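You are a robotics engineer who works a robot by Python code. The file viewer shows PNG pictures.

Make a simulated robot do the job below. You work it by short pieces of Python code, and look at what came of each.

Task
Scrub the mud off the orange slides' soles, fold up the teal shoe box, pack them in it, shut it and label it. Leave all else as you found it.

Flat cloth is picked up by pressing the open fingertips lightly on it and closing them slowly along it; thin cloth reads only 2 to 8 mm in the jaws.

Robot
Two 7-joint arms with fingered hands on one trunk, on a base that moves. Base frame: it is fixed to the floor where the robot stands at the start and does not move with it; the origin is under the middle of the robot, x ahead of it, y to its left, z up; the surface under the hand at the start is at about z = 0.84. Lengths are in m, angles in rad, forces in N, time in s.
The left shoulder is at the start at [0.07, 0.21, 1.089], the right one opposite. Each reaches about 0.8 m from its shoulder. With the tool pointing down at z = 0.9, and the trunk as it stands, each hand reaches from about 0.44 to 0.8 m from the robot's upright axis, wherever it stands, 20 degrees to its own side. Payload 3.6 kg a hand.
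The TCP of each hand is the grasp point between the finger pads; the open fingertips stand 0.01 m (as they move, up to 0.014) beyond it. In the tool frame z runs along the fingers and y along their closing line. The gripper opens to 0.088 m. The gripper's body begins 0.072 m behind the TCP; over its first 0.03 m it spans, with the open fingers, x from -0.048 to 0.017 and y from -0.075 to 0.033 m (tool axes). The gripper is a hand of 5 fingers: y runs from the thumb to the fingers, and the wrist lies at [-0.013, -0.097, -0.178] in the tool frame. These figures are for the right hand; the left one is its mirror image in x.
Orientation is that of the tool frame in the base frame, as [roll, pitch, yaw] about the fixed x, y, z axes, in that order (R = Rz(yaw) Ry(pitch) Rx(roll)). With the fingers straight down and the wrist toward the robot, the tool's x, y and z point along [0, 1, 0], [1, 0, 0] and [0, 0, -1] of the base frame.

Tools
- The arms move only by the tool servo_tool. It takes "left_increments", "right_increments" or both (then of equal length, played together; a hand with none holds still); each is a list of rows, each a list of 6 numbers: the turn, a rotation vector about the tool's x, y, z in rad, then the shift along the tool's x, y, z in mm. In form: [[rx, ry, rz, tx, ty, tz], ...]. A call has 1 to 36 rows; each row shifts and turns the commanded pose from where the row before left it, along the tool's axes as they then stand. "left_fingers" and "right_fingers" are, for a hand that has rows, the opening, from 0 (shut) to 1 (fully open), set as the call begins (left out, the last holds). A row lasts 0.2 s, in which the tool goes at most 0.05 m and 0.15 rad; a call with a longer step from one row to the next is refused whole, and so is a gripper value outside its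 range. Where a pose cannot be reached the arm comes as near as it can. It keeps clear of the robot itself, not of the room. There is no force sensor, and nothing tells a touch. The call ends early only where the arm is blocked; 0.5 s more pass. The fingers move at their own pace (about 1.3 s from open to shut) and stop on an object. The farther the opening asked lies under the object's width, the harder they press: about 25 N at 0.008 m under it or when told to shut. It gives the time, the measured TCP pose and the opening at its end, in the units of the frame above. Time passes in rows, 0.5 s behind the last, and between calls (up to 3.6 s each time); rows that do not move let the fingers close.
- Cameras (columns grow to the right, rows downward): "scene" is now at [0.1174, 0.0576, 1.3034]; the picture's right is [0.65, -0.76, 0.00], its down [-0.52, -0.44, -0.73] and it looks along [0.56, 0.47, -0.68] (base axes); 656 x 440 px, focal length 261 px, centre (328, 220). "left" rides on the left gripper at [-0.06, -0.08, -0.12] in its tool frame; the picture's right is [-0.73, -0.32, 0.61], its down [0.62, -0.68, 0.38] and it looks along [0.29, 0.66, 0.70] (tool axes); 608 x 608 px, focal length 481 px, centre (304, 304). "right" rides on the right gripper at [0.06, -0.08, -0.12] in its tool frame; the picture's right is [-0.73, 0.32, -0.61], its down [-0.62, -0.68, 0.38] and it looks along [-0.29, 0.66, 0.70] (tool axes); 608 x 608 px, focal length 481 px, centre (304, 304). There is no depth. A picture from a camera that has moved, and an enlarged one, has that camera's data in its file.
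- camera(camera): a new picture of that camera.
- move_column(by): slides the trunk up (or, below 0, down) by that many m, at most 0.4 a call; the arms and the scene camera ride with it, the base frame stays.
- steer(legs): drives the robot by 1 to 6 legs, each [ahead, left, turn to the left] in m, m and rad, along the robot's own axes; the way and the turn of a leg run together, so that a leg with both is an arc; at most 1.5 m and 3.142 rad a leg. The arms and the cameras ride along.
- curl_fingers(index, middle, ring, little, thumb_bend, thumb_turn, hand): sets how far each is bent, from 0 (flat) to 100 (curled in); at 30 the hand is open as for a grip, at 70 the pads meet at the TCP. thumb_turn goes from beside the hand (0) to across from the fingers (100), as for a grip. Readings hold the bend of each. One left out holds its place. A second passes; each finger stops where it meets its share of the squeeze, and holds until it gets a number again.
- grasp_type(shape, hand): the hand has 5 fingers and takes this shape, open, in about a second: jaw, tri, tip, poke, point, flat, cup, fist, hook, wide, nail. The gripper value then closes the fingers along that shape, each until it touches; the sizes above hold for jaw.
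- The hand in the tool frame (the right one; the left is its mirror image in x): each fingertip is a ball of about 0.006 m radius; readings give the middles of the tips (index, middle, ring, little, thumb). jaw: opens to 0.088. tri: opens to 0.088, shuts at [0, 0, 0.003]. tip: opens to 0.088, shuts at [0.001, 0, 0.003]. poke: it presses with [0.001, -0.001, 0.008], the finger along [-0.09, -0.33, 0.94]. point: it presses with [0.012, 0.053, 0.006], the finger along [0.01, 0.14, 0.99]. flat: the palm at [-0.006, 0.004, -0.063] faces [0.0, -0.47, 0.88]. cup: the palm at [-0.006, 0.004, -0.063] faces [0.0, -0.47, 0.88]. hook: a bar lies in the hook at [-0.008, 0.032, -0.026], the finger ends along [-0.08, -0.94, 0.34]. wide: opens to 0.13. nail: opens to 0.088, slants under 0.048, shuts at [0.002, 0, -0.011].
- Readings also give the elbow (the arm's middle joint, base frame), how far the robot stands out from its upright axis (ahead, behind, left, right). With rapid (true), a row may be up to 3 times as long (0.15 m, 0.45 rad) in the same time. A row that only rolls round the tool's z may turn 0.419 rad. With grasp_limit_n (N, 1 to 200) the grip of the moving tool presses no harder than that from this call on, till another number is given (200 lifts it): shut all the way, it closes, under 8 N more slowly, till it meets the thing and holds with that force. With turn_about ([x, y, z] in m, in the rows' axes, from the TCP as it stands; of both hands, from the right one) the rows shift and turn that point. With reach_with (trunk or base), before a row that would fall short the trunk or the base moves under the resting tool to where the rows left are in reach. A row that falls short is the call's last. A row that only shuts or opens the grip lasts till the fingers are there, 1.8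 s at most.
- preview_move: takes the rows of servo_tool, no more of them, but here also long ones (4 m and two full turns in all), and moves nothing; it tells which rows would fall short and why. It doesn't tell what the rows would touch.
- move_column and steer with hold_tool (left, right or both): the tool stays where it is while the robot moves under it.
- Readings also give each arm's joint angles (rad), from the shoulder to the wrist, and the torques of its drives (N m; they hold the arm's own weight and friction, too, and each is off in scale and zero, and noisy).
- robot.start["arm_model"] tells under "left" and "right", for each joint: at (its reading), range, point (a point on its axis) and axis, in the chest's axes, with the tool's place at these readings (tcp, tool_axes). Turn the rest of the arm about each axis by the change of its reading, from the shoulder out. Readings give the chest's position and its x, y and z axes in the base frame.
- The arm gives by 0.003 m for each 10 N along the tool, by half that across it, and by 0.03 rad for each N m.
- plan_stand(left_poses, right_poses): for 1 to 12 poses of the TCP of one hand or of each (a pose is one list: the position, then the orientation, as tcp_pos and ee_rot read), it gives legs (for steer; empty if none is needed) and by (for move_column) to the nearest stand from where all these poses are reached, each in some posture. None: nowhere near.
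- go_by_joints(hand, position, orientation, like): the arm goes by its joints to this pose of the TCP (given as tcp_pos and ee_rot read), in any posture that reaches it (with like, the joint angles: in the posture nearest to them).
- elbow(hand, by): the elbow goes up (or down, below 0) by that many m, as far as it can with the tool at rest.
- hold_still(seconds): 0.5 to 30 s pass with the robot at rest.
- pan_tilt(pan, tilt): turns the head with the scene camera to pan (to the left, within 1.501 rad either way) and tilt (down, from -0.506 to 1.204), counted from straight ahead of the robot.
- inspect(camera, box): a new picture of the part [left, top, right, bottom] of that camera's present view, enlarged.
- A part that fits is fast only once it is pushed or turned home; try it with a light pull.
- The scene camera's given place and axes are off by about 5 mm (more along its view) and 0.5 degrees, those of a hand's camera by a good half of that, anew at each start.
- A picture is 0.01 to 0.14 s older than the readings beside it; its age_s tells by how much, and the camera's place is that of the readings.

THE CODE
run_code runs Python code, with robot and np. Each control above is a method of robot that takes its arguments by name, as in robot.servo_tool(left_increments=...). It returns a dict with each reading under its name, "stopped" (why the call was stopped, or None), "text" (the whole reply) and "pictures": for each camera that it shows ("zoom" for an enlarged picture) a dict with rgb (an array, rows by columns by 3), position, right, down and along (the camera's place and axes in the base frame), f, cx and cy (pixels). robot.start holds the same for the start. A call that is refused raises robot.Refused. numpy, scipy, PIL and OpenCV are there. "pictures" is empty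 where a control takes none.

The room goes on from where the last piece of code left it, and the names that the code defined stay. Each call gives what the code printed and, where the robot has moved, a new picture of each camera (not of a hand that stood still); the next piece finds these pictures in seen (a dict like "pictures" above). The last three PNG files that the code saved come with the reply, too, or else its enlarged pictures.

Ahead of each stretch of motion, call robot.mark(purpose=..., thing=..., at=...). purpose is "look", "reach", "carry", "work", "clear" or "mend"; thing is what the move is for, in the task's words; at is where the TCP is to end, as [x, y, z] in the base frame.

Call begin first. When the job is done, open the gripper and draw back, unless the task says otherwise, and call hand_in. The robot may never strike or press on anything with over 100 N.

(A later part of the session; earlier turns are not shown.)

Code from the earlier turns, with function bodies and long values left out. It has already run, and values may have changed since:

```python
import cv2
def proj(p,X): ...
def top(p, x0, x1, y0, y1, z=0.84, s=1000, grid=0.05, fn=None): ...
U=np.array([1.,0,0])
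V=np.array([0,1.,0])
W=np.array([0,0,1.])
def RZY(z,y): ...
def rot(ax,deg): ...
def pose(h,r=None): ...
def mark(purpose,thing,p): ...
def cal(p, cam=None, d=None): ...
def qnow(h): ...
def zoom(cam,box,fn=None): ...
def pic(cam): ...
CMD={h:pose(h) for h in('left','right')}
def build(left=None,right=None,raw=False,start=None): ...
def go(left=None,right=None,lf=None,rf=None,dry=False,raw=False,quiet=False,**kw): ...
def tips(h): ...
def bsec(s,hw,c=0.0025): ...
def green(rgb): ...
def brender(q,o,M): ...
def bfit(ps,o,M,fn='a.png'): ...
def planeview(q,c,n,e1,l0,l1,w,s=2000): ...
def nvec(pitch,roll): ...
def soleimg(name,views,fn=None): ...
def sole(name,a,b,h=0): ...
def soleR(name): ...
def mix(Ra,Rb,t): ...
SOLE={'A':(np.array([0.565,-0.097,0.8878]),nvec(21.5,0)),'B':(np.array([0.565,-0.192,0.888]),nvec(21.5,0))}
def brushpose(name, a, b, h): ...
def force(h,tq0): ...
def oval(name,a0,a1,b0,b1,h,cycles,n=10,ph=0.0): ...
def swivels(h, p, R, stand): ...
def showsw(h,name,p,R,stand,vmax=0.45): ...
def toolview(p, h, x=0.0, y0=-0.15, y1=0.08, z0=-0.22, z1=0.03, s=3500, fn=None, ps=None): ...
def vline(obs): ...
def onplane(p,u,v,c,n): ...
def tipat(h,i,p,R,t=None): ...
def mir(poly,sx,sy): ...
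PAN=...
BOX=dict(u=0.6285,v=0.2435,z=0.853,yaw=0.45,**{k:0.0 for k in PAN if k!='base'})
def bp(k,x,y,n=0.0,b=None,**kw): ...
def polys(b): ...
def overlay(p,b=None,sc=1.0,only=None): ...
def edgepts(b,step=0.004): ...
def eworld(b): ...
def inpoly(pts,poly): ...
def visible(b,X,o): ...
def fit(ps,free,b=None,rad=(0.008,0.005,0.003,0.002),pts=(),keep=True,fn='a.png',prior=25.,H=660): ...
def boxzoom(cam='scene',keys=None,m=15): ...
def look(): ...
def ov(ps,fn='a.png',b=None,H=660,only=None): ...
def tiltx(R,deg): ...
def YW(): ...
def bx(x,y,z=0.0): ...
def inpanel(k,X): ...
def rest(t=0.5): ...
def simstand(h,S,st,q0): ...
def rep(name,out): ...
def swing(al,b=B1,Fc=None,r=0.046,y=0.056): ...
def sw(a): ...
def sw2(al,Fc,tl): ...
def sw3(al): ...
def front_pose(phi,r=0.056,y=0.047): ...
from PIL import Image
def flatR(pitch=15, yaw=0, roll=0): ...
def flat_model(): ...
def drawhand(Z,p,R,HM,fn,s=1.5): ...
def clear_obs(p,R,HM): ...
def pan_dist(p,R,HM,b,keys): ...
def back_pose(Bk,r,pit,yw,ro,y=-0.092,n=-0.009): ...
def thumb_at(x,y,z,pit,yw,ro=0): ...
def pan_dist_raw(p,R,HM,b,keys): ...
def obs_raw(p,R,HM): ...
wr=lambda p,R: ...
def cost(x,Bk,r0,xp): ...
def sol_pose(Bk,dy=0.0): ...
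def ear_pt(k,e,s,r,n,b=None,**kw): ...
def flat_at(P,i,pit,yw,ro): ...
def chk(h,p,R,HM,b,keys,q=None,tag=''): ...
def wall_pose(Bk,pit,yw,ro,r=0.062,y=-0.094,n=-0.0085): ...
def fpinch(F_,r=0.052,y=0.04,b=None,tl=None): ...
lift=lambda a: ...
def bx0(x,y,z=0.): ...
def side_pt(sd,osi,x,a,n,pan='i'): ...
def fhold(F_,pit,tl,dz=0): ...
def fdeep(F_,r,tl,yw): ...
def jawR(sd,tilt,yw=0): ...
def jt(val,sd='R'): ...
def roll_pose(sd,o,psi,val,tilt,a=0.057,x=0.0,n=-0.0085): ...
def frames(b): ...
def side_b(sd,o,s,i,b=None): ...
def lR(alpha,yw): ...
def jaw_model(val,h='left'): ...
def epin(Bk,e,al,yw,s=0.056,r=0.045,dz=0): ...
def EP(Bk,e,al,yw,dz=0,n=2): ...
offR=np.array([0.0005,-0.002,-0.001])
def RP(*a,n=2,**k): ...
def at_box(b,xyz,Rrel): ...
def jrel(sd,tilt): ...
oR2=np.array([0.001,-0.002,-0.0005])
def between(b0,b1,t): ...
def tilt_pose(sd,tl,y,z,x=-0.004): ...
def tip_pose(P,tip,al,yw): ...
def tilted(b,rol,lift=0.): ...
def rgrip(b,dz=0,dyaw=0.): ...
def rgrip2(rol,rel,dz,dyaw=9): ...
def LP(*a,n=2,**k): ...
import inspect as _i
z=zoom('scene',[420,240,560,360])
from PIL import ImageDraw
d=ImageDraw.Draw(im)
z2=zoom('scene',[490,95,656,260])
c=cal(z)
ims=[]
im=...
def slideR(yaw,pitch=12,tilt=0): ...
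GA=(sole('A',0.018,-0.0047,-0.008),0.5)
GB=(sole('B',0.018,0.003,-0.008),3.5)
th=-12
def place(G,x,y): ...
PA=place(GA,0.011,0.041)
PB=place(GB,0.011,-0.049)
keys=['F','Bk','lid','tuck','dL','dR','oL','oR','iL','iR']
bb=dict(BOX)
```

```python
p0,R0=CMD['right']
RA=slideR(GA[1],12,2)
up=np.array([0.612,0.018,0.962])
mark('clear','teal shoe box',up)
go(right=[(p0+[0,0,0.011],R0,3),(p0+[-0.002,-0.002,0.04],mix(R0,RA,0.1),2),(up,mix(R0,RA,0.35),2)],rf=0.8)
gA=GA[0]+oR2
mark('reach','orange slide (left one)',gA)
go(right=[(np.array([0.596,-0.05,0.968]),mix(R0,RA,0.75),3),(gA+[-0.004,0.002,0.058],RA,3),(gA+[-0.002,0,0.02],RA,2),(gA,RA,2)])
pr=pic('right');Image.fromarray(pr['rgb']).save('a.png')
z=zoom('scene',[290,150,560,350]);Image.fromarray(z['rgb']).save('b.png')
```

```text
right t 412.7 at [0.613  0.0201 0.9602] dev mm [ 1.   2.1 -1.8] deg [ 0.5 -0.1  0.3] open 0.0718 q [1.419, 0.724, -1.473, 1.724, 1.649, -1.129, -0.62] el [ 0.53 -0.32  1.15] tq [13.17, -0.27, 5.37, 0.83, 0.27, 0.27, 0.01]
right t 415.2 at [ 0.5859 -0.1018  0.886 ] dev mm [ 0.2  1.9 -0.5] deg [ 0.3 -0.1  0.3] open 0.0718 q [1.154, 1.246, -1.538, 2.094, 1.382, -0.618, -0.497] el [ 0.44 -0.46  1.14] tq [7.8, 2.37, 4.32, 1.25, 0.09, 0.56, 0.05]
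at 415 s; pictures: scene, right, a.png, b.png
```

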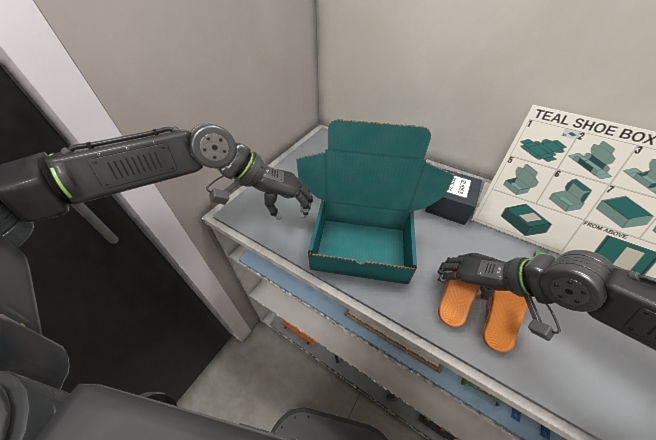

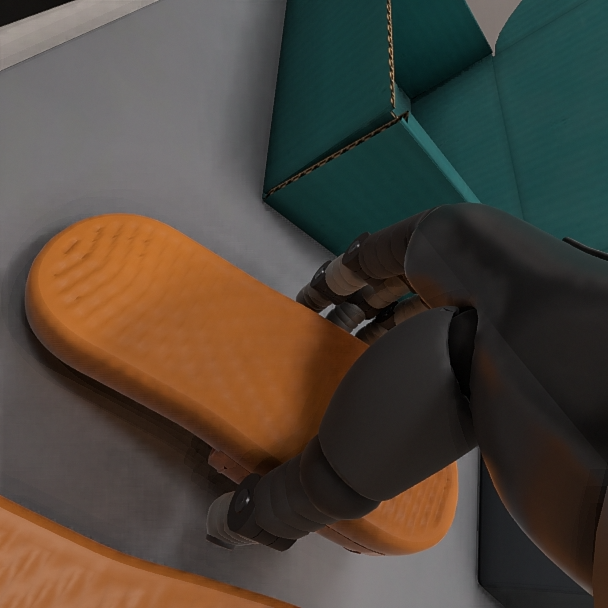

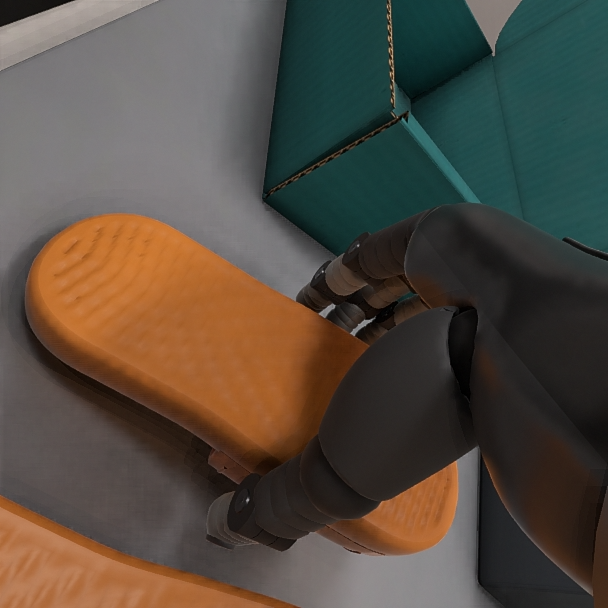

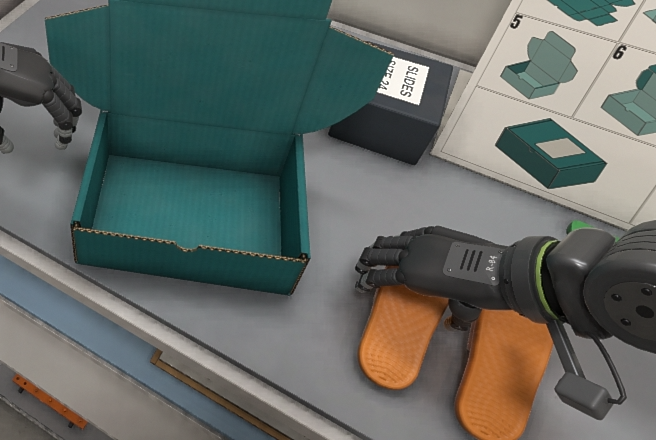

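```python
V1=(zoom('scene',[270,100,480,300]),pic('left'),pic('right'))
fit(V1,['u','v','yaw','F','Bk','lid','tuck','dL','dR','oL','oR','pL','pR'])
z=zoom('scene',[300,205,425,290]);Image.fromarray(z['rgb']).save('b.png')
```

```text
fit {'u': (np.float64(0.583), 0.1), 'v': (np.float64(0.1322), 0.1), 'yaw': (np.float64(23.0), 0.0), 'F': (np.float64(85.5), 0.1), 'Bk': (np.float64(93.0), 0.2), 'lid': (np.float64(-2.1), 0.3), 'tuck': (np.float64(0.9), 0.5), 'dL': (np.float64(-4.3), 0.5), 'dR': (np.float64(2.0), 0.3), 'oL': (np.float64(89.6), 0.1), 'oR': (np.float64(88.5), 0.1), 'pL': (np.float64(177.6), 0.2), 'pR': (np.float64(179.2), 0.1)}
at 415 s; pictures: a.png, b.png
```

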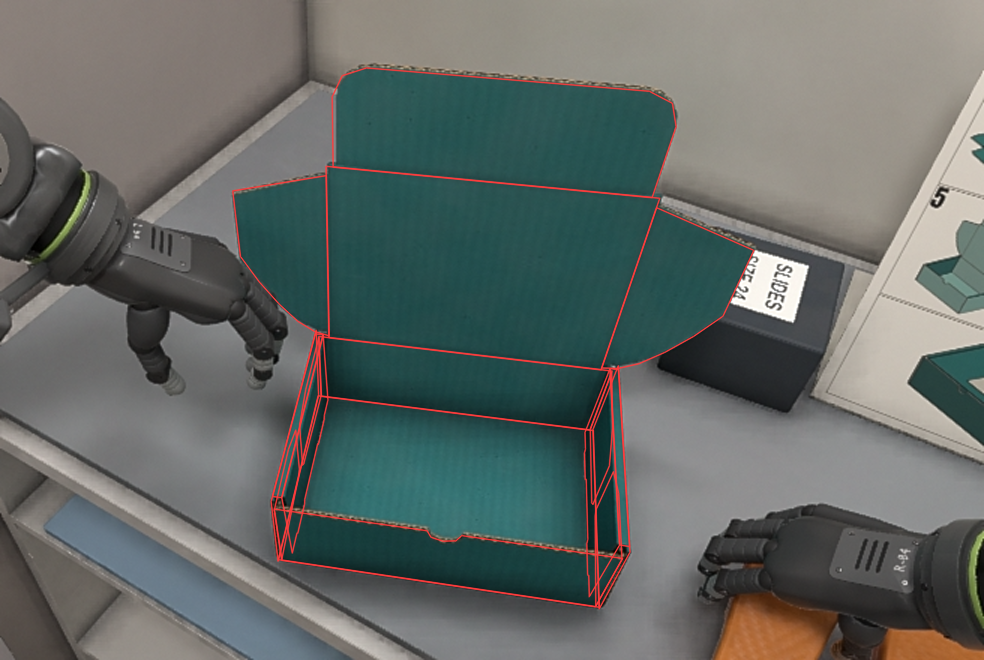

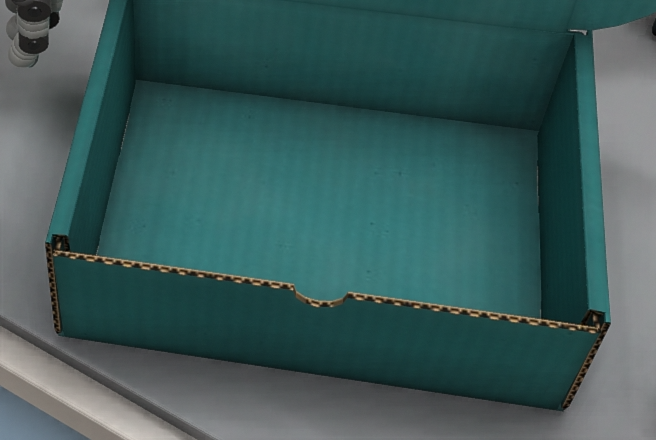

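```python
mark('reach','orange slide (left one)',gA)
go(right=[(None,None,2)],rf=0.54)
PA=place(GA,0.010,0.041);RPA=slideR(PA[1],12,2);pA=PA[0]+oR2
print(tips('right').round(3))
pr=pic('right');Image.fromarray(pr['rgb']).save('a.png')
```

```text
right t 416.8 at [ 0.586  -0.102   0.8858] dev mm [ 0.3  1.7 -0.7] deg [ 0.3 -0.1  0.3] open 0.0491 q [1.154, 1.246, -1.538, 2.094, 1.381, -0.618, -0.497] el [ 0.44 -0.46  1.14] tq [8.34, 2.63, 4.69, 1.85, 0.14, 0.55, 0.05]
[[ 0.581 -0.071  0.884]
 [ 0.596 -0.072  0.885]
 [ 0.608 -0.07   0.891]
 [ 0.619 -0.071  0.905]
 [ 0.586 -0.135  0.882]]
at 417 s; pictures: scene, right, a.png
```

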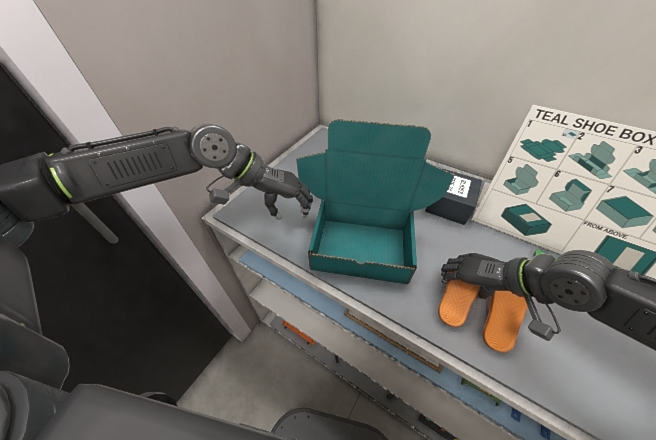

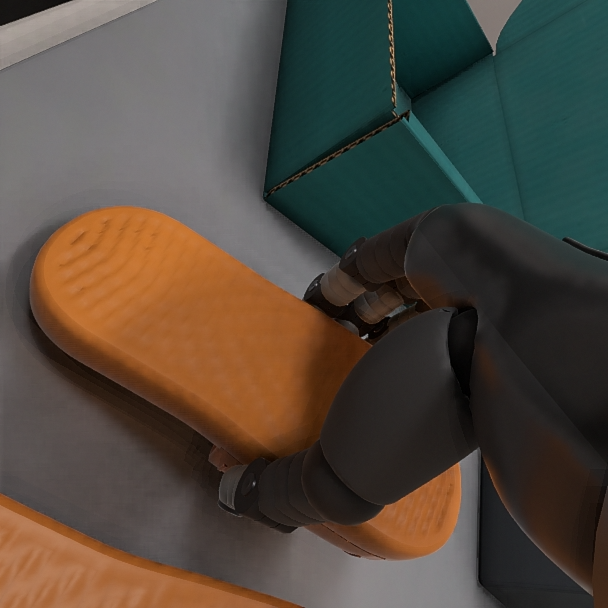

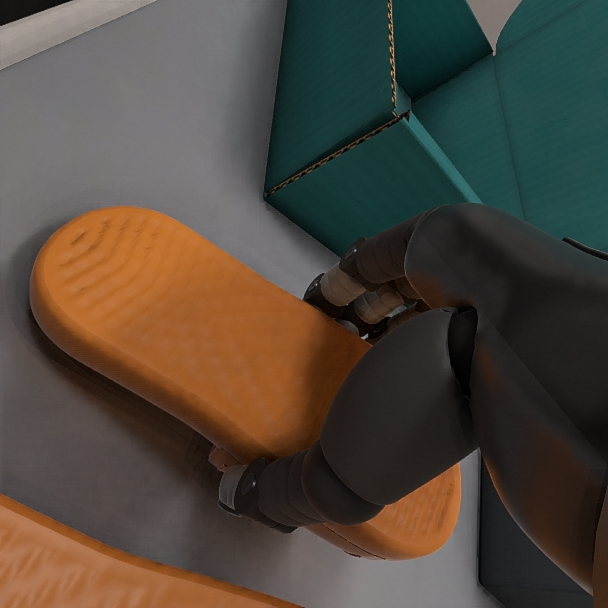

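```python
mark('carry','orange slide (left one)',pA)
hi=pA+[0,0,0.098]
go(right=[(gA+[0,0.001,0.02],RA,2),(gA+[0,0.008,0.065],RA,2),(gA+[0,0.04,0.10],mix(RA,RPA,0.2),2),(np.array([0.586,0.06,hi[2]+0.003]),mix(RA,RPA,0.7),3),(hi+[0.003,-0.02,0],RPA,3),(hi,RPA,1)])
pr=pic('right');Image.fromarray(pr['rgb']).save('a.png')
z=zoom('scene',[270,130,480,300]);Image.fromarray(z['rgb']).save('b.png')
pl=pic('left');Image.fromarray(pl['rgb']).save('c.png')
```

```text
right t 420.8 at [0.5765 0.1749 0.9882] dev mm [-0.8  3.   0.7] deg [ 0.4 -0.   0.4] open 0.0501 q [1.431, 0.403, -1.464, 1.642, 1.396, -0.913, -0.253] el [ 0.55 -0.23  1.15] tq [13.52, -0.19, 5.78, 1.27, 0.08, 0.55, 0.01]
at 421 s; pictures: scene, right, a.png, b.png, c.png
```

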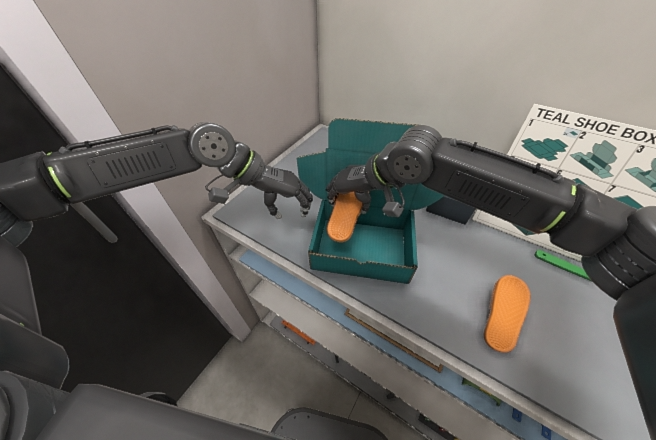

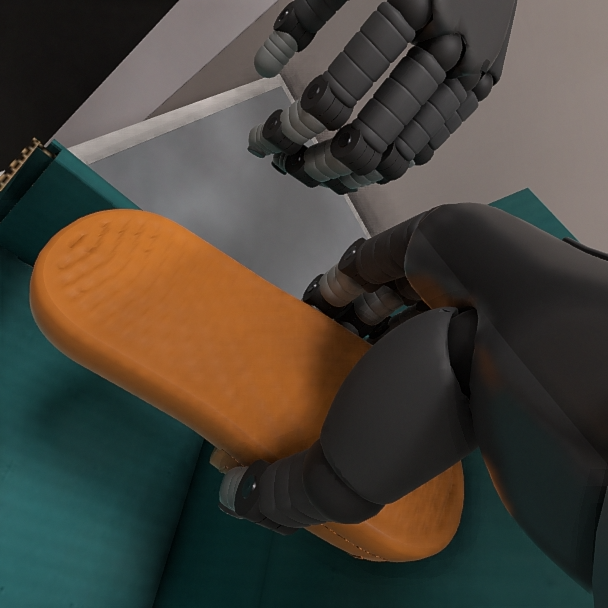

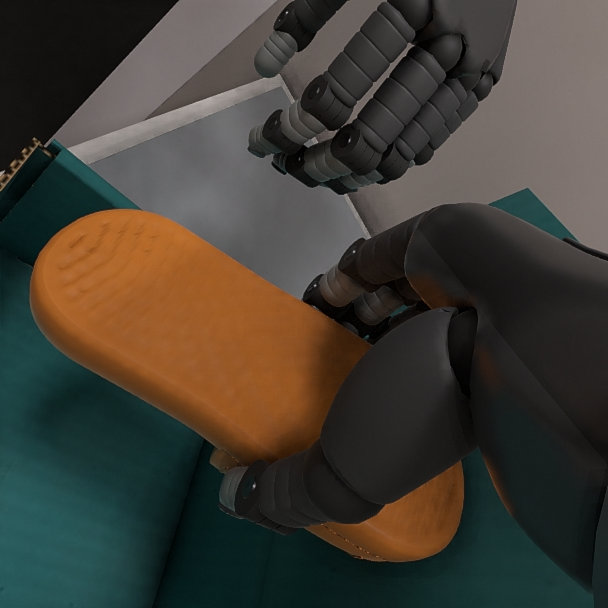

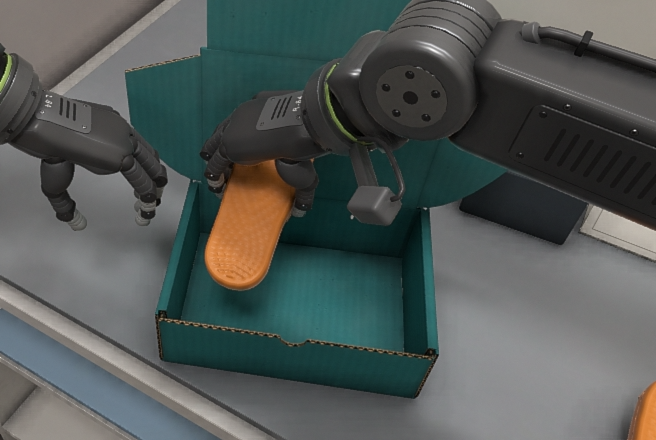

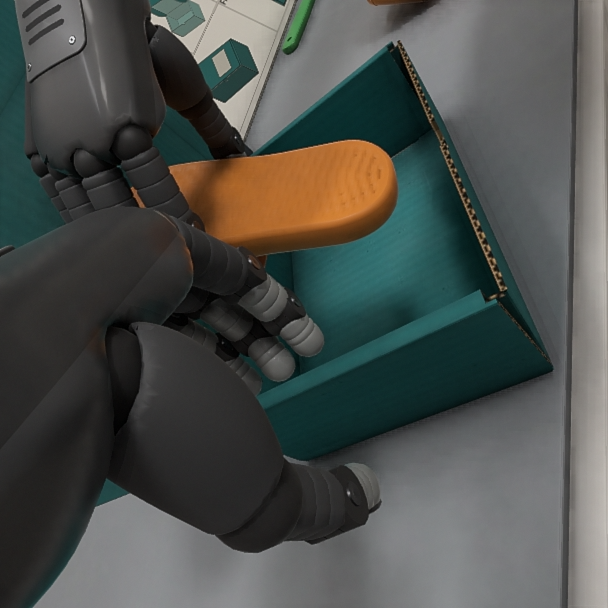

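```python
pg=np.array([0.586,-0.102,0.8858]);Rg=RA
pn,Rn=pose('right');Rn=CMD['right'][1]
dR=Rn@Rg.T
c0,n0=SOLE['A'];c1=pn+dR@(c0-pg);n1=dR@n0
def outline_on(pp,c1,n1):
    q=cal(pp);f=pp['rgb'].astype(float);m=((f[...,0]-f[...,2])>45)&(f[...,0]>1.35*f[...,1])
    ys,xs=np.where(m);d=np.array(q['along'])+((xs+.5-q['cx'])/q['f'])[:,None]*np.array(q['right'])+((ys+.5-q['cy'])/q['f'])[:,None]*np.array(q['down'])
    t=((c1-q['position'])@n1)/(d@n1);X=q['position']+t[:,None]*d;return X[np.linalg.norm(X-c1,axis=1)<0.1]
def inbox(X): return (X-np.array([BOX['u'],BOX['v'],BOX['z']]))@YW()
for pp in (pr,z,pl):
    X=inbox(outline_on(pp,c1,n1));print(X.min(0).round(4),X.max(0).round(4))
print(inbox(pn))
```

```text
[-0.0829 -0.0032  0.1077] [0.0818 0.0776 0.1742]
[-0.0716  0.0138  0.1135] [0.0348 0.0782 0.156 ]
[-0.0699  0.0025  0.1135] [0.0559 0.0866 0.1661]
[0.0106 0.0418 0.1357]
at 421 s; pictures: none, as the robot has not moved
```

```python
def boxplane(pp,c1,n1,s=3500,x0=-0.1,x1=0.1,y0=-0.02,y1=0.11):
    q=cal(pp);xs=x1-(np.arange(int((x1-x0)*s))+.5)/s;ys=y1-(np.arange(int((y1-y0)*s))+.5)/s
    X=np.stack([np.repeat(xs[:,None],len(ys),1),np.repeat(ys[None],len(xs),0),np.zeros((len(xs),len(ys)))],-1)@YW().T+[BOX['u'],BOX['v'],0]
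    X[...,2]=c1[2]-((X[...,:2]-c1[:2])@n1[:2])/n1[2]
    uv=proj(q,X).astype(np.float32);im=cv2.remap(np.ascontiguousarray(q['rgb']),uv[...,0]-.5,uv[...,1]-.5,cv2.INTER_LINEAR)
    for x in(-0.078,-0.06,0,0.06,0.07,0.078): cv2.line(im,(0,int((x1-x)*s)),(im.shape[1],int((x1-x)*s)),(255,255,0),1)
    for y in(0.1035,0.04,0): cv2.line(im,(int((y1-y)*s),0),(int((y1-y)*s),im.shape[0]),(255,255,0),1)
    return im
Image.fromarray(np.hstack([boxplane(pp,c1,n1) for pp in (pr,z,pl)])).save('a.png')
zz=zoom('right',[300,400,560,608]);Image.fromarray(zz['rgb']).save('b.png')
```

```text
at 421 s; pictures: a.png, b.png
```

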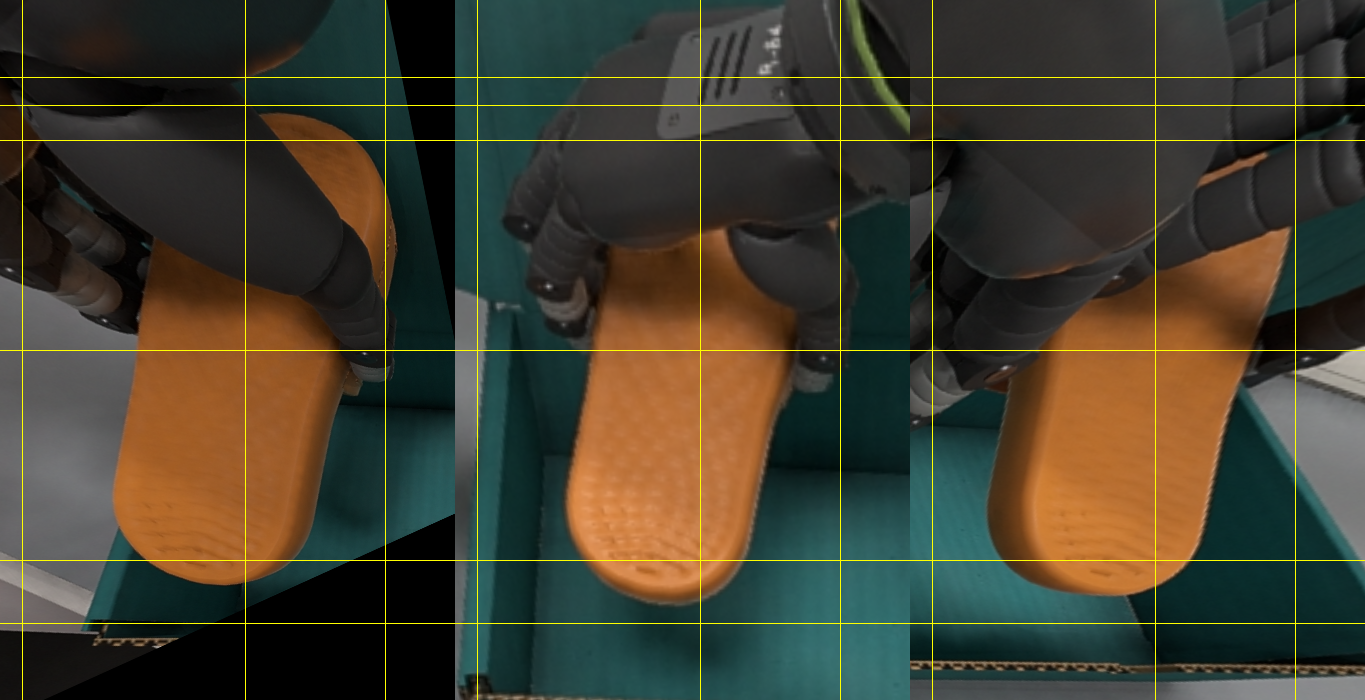

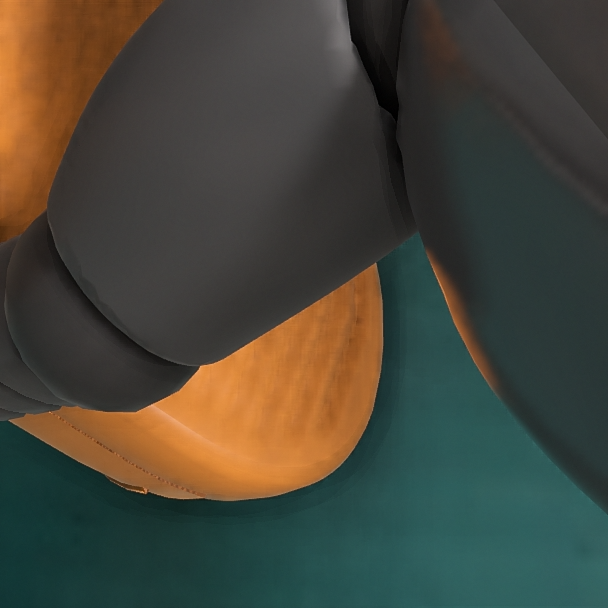

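```python
ex=YW()@U;ey=YW()@V
pA=pA-0.001*ex+[0,0,-0.001]
mark('carry','orange slide (left one)',pA)
go(right=[(pA+[0,0,0.045]-0.001*ex,RPA,3),(pA+[0,0,0.01],RPA,2),(pA,RPA,2)])
pr=pic('right');Image.fromarray(pr['rgb']).save('a.png')
z=zoom('scene',[270,130,480,300]);Image.fromarray(z['rgb']).save('b.png')
pl=pic('left');Image.fromarray(pl['rgb']).save('c.png')
```

```text
right t 422.7 at [0.5766 0.1751 0.8889] dev mm [0.2 3.6 0.4] deg [ 0.4 -0.   0.4] open 0.0501 q [1.269, 0.384, -1.557, 1.562, 1.271, -0.752, -0.297] el [ 0.53 -0.22  1.1 ] tq [13.27, -1.38, 5.24, 1.61, -0.04, 0.6, 0.08]
at 423 s; pictures: scene, right, a.png, b.png, c.png
```

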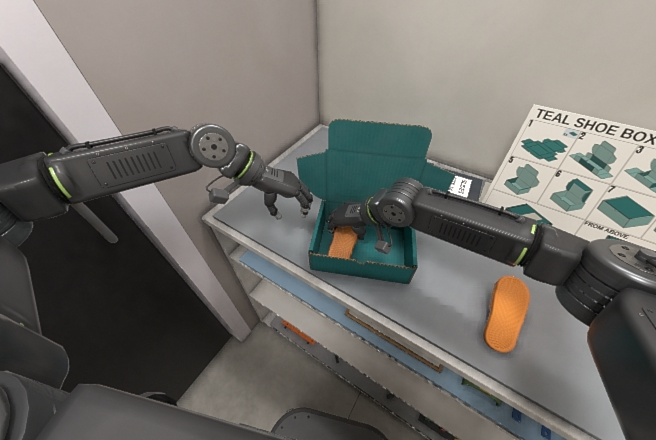

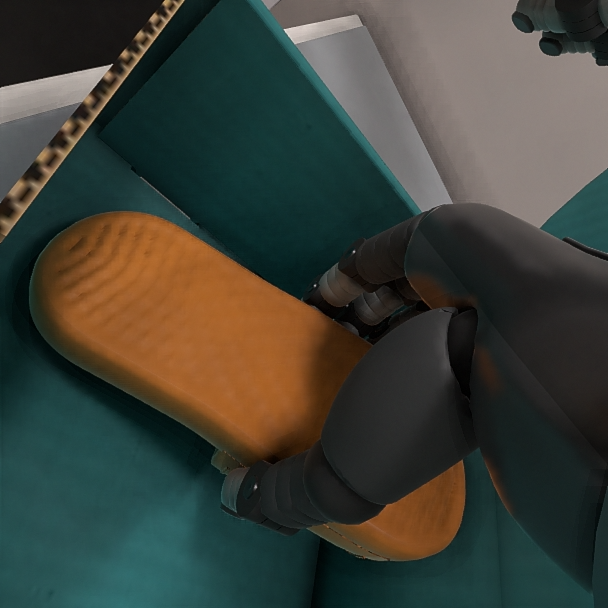

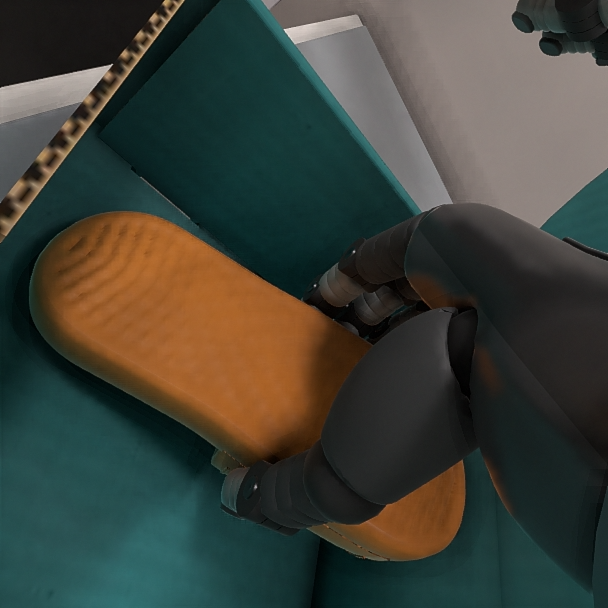

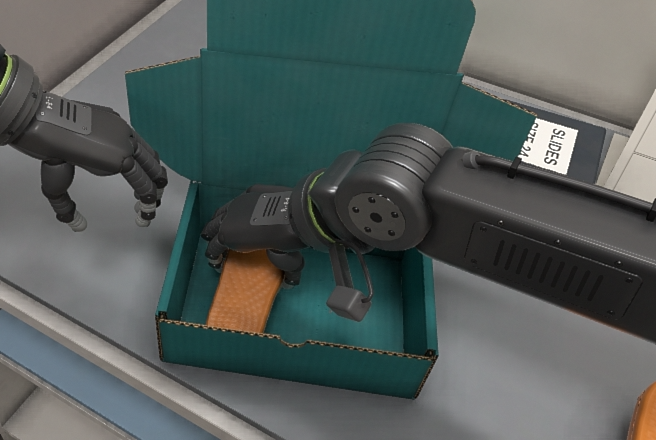

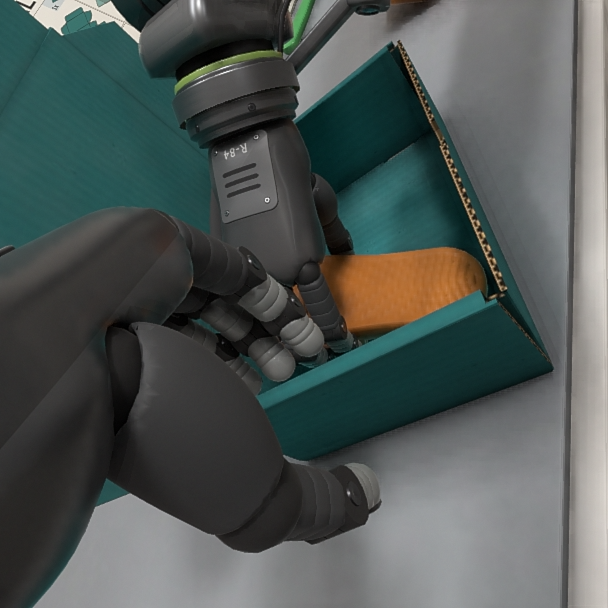

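```python
up=pA+[0,-0.004,0.07]
mark('clear','orange slide (left one)',up)
go(right=[(None,None,2),(pA+[0,-0.001,0.03],RPA,2),(up,RPA,2)],rf=0.8)
RB=slideR(GB[1],12,1);gB=sole('B',0.018,0.0025,-0.0075)+oR2
mark('reach','orange slide (right one)',gB)
go(right=[(np.array([0.58,0.12,0.972]),mix(RPA,RB,0.15),2),(np.array([0.584,-0.12,0.968]),mix(RPA,RB,0.9),5),(gB+[-0.003,0.008,0.055],RB,2),(gB+[-0.001,0,0.02],RB,2),(gB,RB,2)])
pr=pic('right');Image.fromarray(pr['rgb']).save('a.png')
z=zoom('scene',[290,150,560,350]);Image.fromarray(z['rgb']).save('b.png')
```

```text
right t 425.3 at [0.5759 0.1699 0.9569] dev mm [-0.5  2.5 -1.6] deg [0.5 0.  0.4] open 0.0711 q [1.37, 0.419, -1.485, 1.653, 1.34, -0.873, -0.255] el [ 0.54 -0.23  1.13] tq [14.08, -0.32, 5.76, 1.05, 0.11, 0.46, 0.01]
Traceback (most recent call last):
  File "code178", line 6, in <module>
    go(right=[(np.array([0.58,0.12,0.972]),mix(RPA,RB,0.15),2),(np.array([0.584,-0.12,0.968]),mix(RPA,RB,0.9),5),(gB+[-0.003,0.008,0.055],RB,2),(gB+[-0.001,0,0.02],RB,2),(gB,RB,2)])
    ~~^^^^^^^^^^^^^^^^^^^^^^^^^^^^^^^^^^^^^^^^^^^^^^^^^^^^^^^^^^^^^^^^^^^^^^^^^^^^^^^^^^^^^^^^^^^^^^^^^^^^^^^^^^^^^^^^^^^^^^^^^^^^^^^^^^^^^^^^^^^^^^^^^^^^^^^^^^^^^^^^^^^^^^^^^^^^^^^
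  File "code22", line 40, in go
    if not dry and not kw.get('rapid'): assert mt<=50 and mr<=0.15,(h,mt,mr)
                                               ^^^^^^^^^^^^^^^^^^^
AssertionError: ('right', np.float64(54.86560917770934), np.float64(0.024574651421747994))
at 425 s; pictures: scene, right
```

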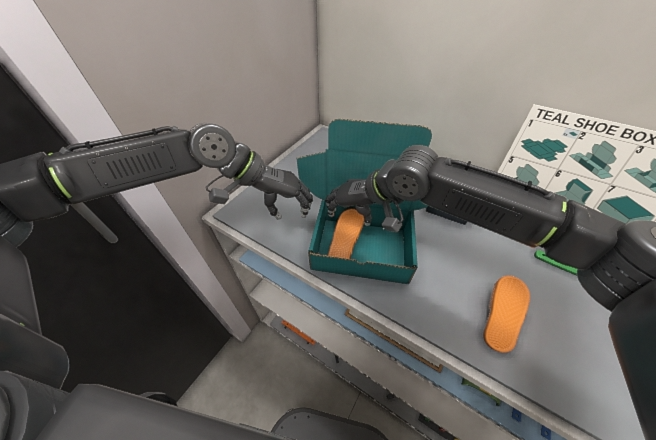

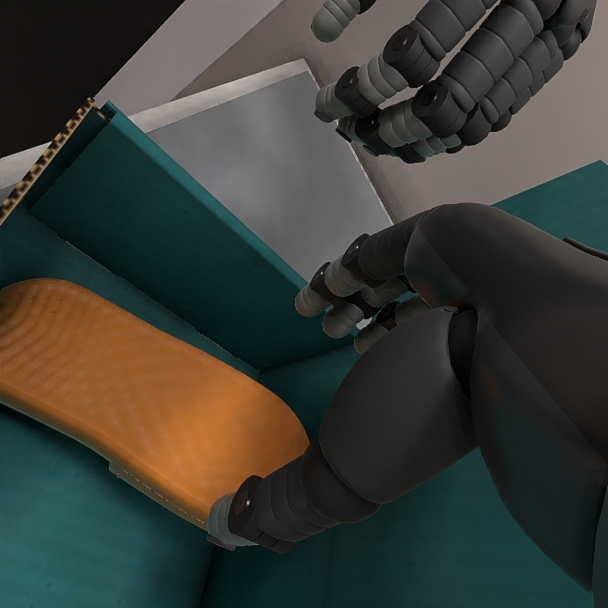

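```python
mark('reach','orange slide (right one)',gB)
go(right=[(np.array([0.58,0.12,0.972]),mix(RPA,RB,0.15),2),(np.array([0.584,-0.12,0.968]),mix(RPA,RB,0.9),6),(gB+[-0.003,0.008,0.055],RB,2),(gB+[-0.001,0,0.02],RB,2),(gB,RB,2)])
pr=pic('right');Image.fromarray(pr['rgb']).save('a.png')
z=zoom('scene',[290,150,560,350]);Image.fromarray(z['rgb']).save('b.png')
```

```text
right t 428.8 at [ 0.5876 -0.1915  0.8841] dev mm [ 2.1  0.  -3. ] deg [0.4 0.1 0.4] open 0.0711 q [1.103, 1.478, -1.511, 2.058, 1.789, -0.628, -1.031] el [ 0.39 -0.51  1.16] tq [6.25, 3.27, 4.61, 1.32, 0.16, 0.42, 0.05]
at 429 s; pictures: scene, right, a.png, b.png
```

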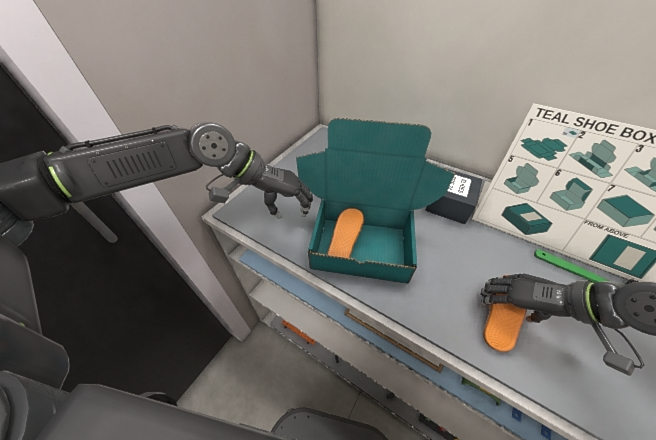

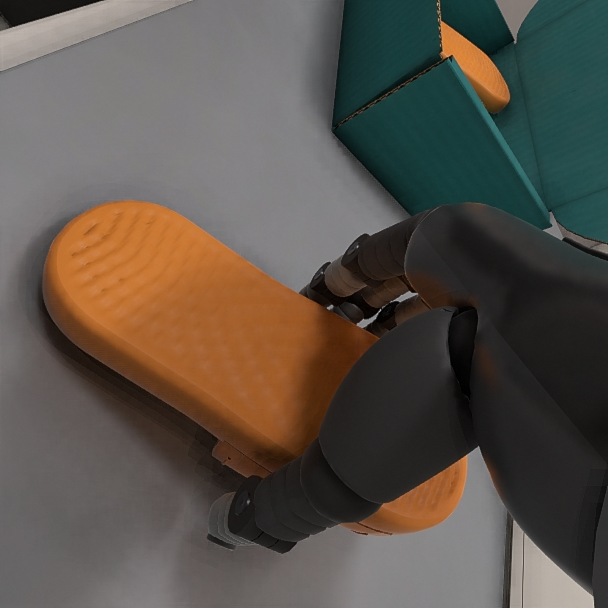

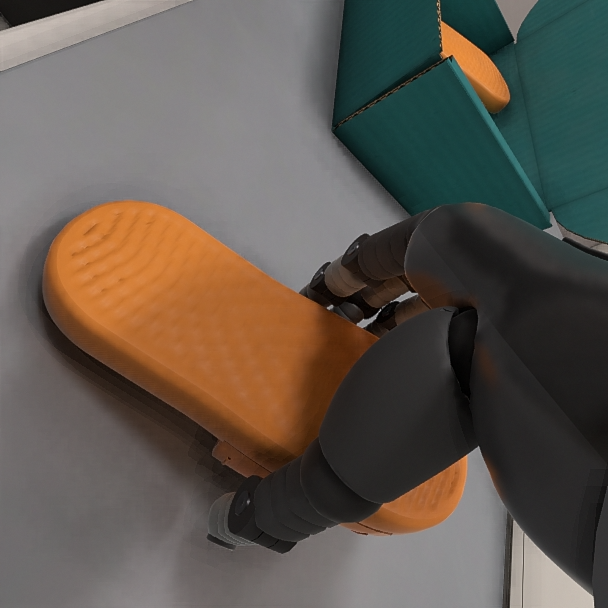

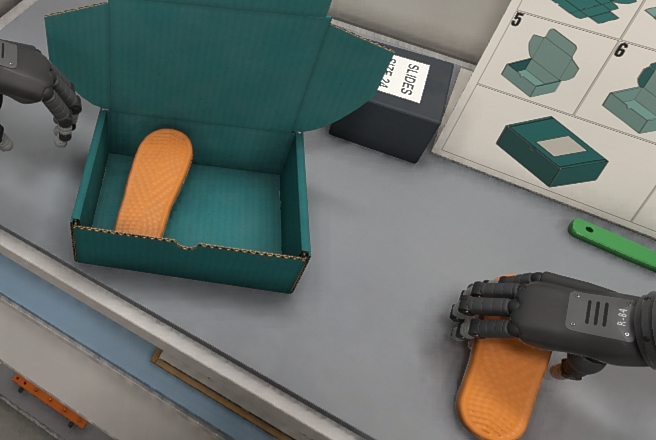

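```python
CARD1=zoom('scene',[470,95,656,300]);CARD2=zoom('scene',[570,205,656,295])
Image.fromarray(CARD2['rgb']).save('c.png')
gB2=gB+[-0.001,0.003,0.002]
mark('reach','orange slide (right one)',gB2)
go(right=[(gB2,None,3)],rf=0.54)
pgB=pose('right')[0];print(tips('right').round(3))
PB=place((pgB,0),0.010,-0.047);RPB=slideR(PB[1]-1,12,1);pB=PB[0]+oR2+[0,-0.001,0]
mark('carry','orange slide (right one)',pB)
hi=pB+[0,0,0.098]
go(right=[(gB2+[0,0.001,0.02],RB,2),(gB2+[0,0.018,0.065],RB,2),(gB2+[0.002,0.07,0.10],mix(RB,RPB,0.2),2),(np.array([0.60,0.0,hi[2]+0.003]),mix(RB,RPB,0.7),3),(hi+[-0.001,-0.02,0],RPB,2),(hi,RPB,1)])
pr=pic('right');z=zoom('scene',[270,130,480,300]);pl=pic('left')
pn=pose('right')[0];dR=RPB@RB.T;c0,n0=SOLE['B'];c1=pn+dR@(c0-pgB);n1=dR@n0
Image.fromarray(np.hstack([boxplane(pp,c1,n1,y0=-0.11,y1=0.02) for pp in (pr,z,pl)])).save('a.png')
Image.fromarray(z['rgb']).save('b.png');print(inbox(pn))
```

```text
right t 430.9 at [ 0.5856 -0.186   0.8855] dev mm [ 1.1  2.5 -3.6] deg [0.4 0.1 0.4] open 0.0509 q [1.107, 1.475, -1.506, 2.073, 1.766, -0.632, -0.998] el [ 0.39 -0.5   1.16] tq [6.32, 3.48, 4.51, 1.38, 0.3, 0.44, 0.04]
[[ 0.58  -0.154  0.882]
 [ 0.593 -0.153  0.885]
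 [ 0.606 -0.152  0.891]
 [ 0.616 -0.151  0.904]
 [ 0.588 -0.217  0.883]]
right t 434.8 at [0.6131 0.0932 0.9862] dev mm [1.5 3.4 0.2] deg [ 0.3 -0.4  0.1] open 0.0509 q [1.419, 0.644, -1.456, 1.754, 1.48, -0.918, -0.382] el [ 0.54 -0.3   1.15] tq [13.48, 0.05, 5.66, 0.8, 0.04, 0.51, 0.02]
[ 0.0125 -0.0477  0.1337]
at 435 s; pictures: scene, right, c.png, a.png, b.png
```

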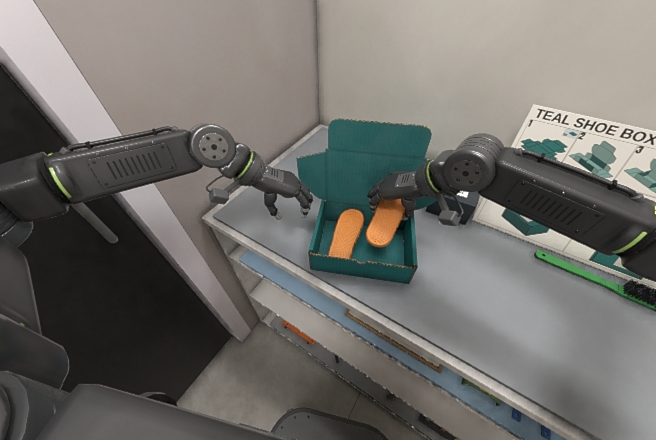

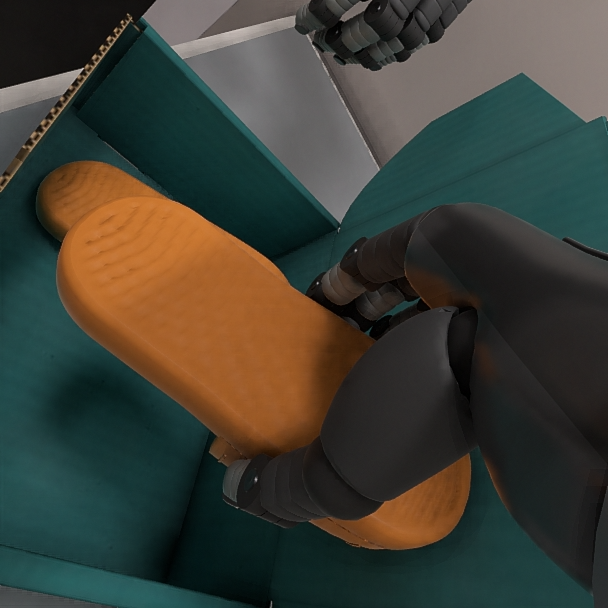

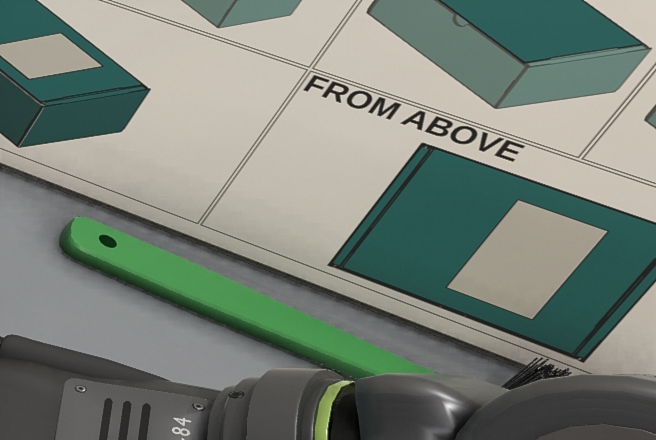

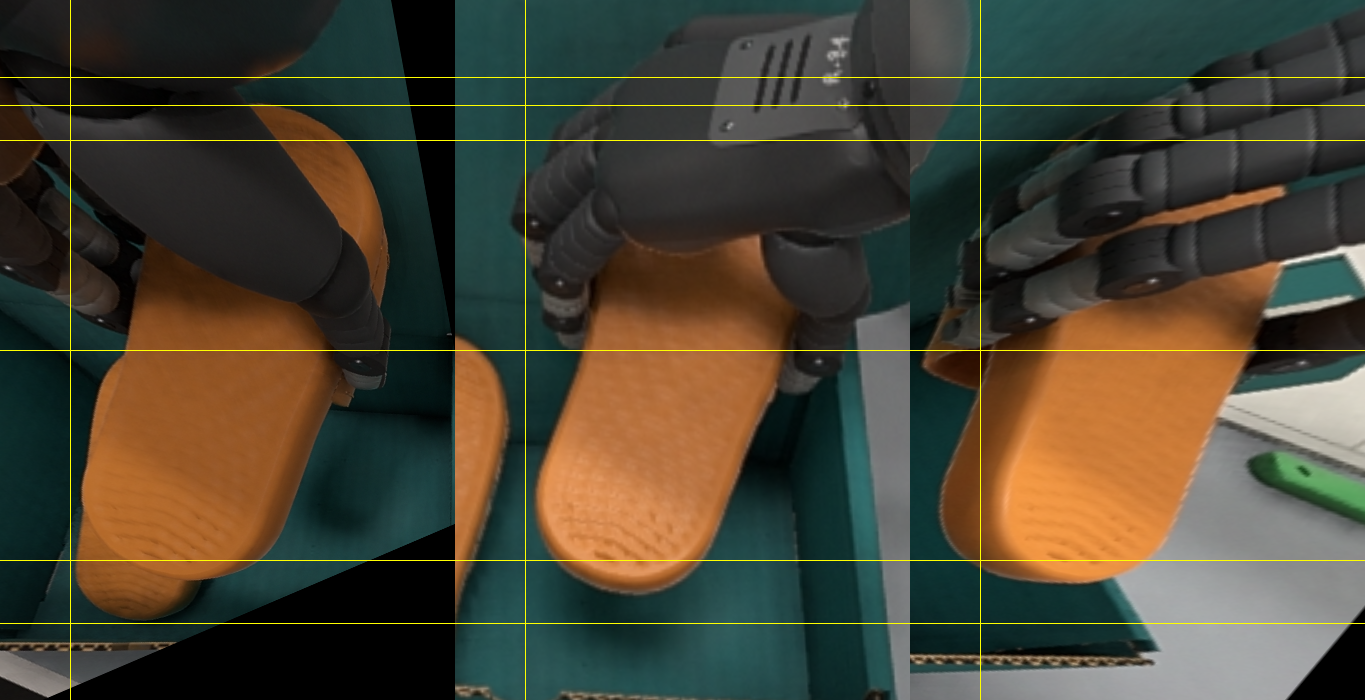

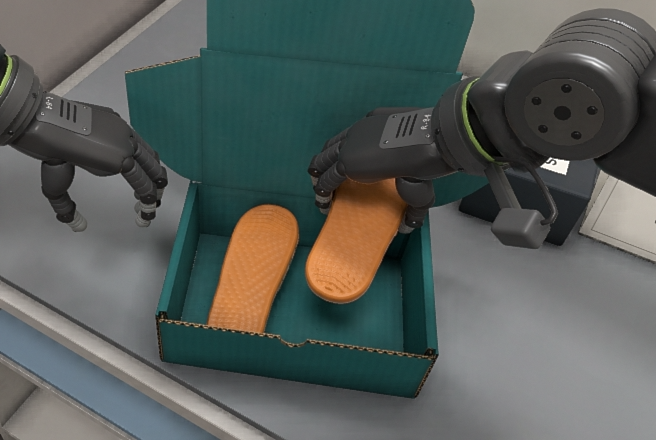

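```python
RPB=rot(W,3)@RPB;pB=pB-0.003*ex+0.001*ey+[0,0,-0.001]
mark('carry','orange slide (right one)',pB)
go(right=[(pB+[0,0,0.045],RPB,3),(pB+[0,0,0.01],RPB,2),(pB,RPB,2)])
pr=pic('right');Image.fromarray(pr['rgb']).save('a.png')
z=zoom('scene',[270,130,480,300]);Image.fromarray(z['rgb']).save('b.png')
pl=pic('left');Image.fromarray(pl['rgb']).save('c.png')
```

```text
right t 436.9 at [0.6094 0.093  0.8865] dev mm [ 1.   3.4 -0.5] deg [0.3 0.  0.2] open 0.0509 q [1.253, 0.614, -1.529, 1.658, 1.424, -0.764, -0.531] el [ 0.53 -0.29  1.1 ] tq [13.23, 0.44, 5.76, 1.94, 0.12, 0.5, 0.09]
at 437 s; pictures: scene, right, a.png, b.png, c.png
```

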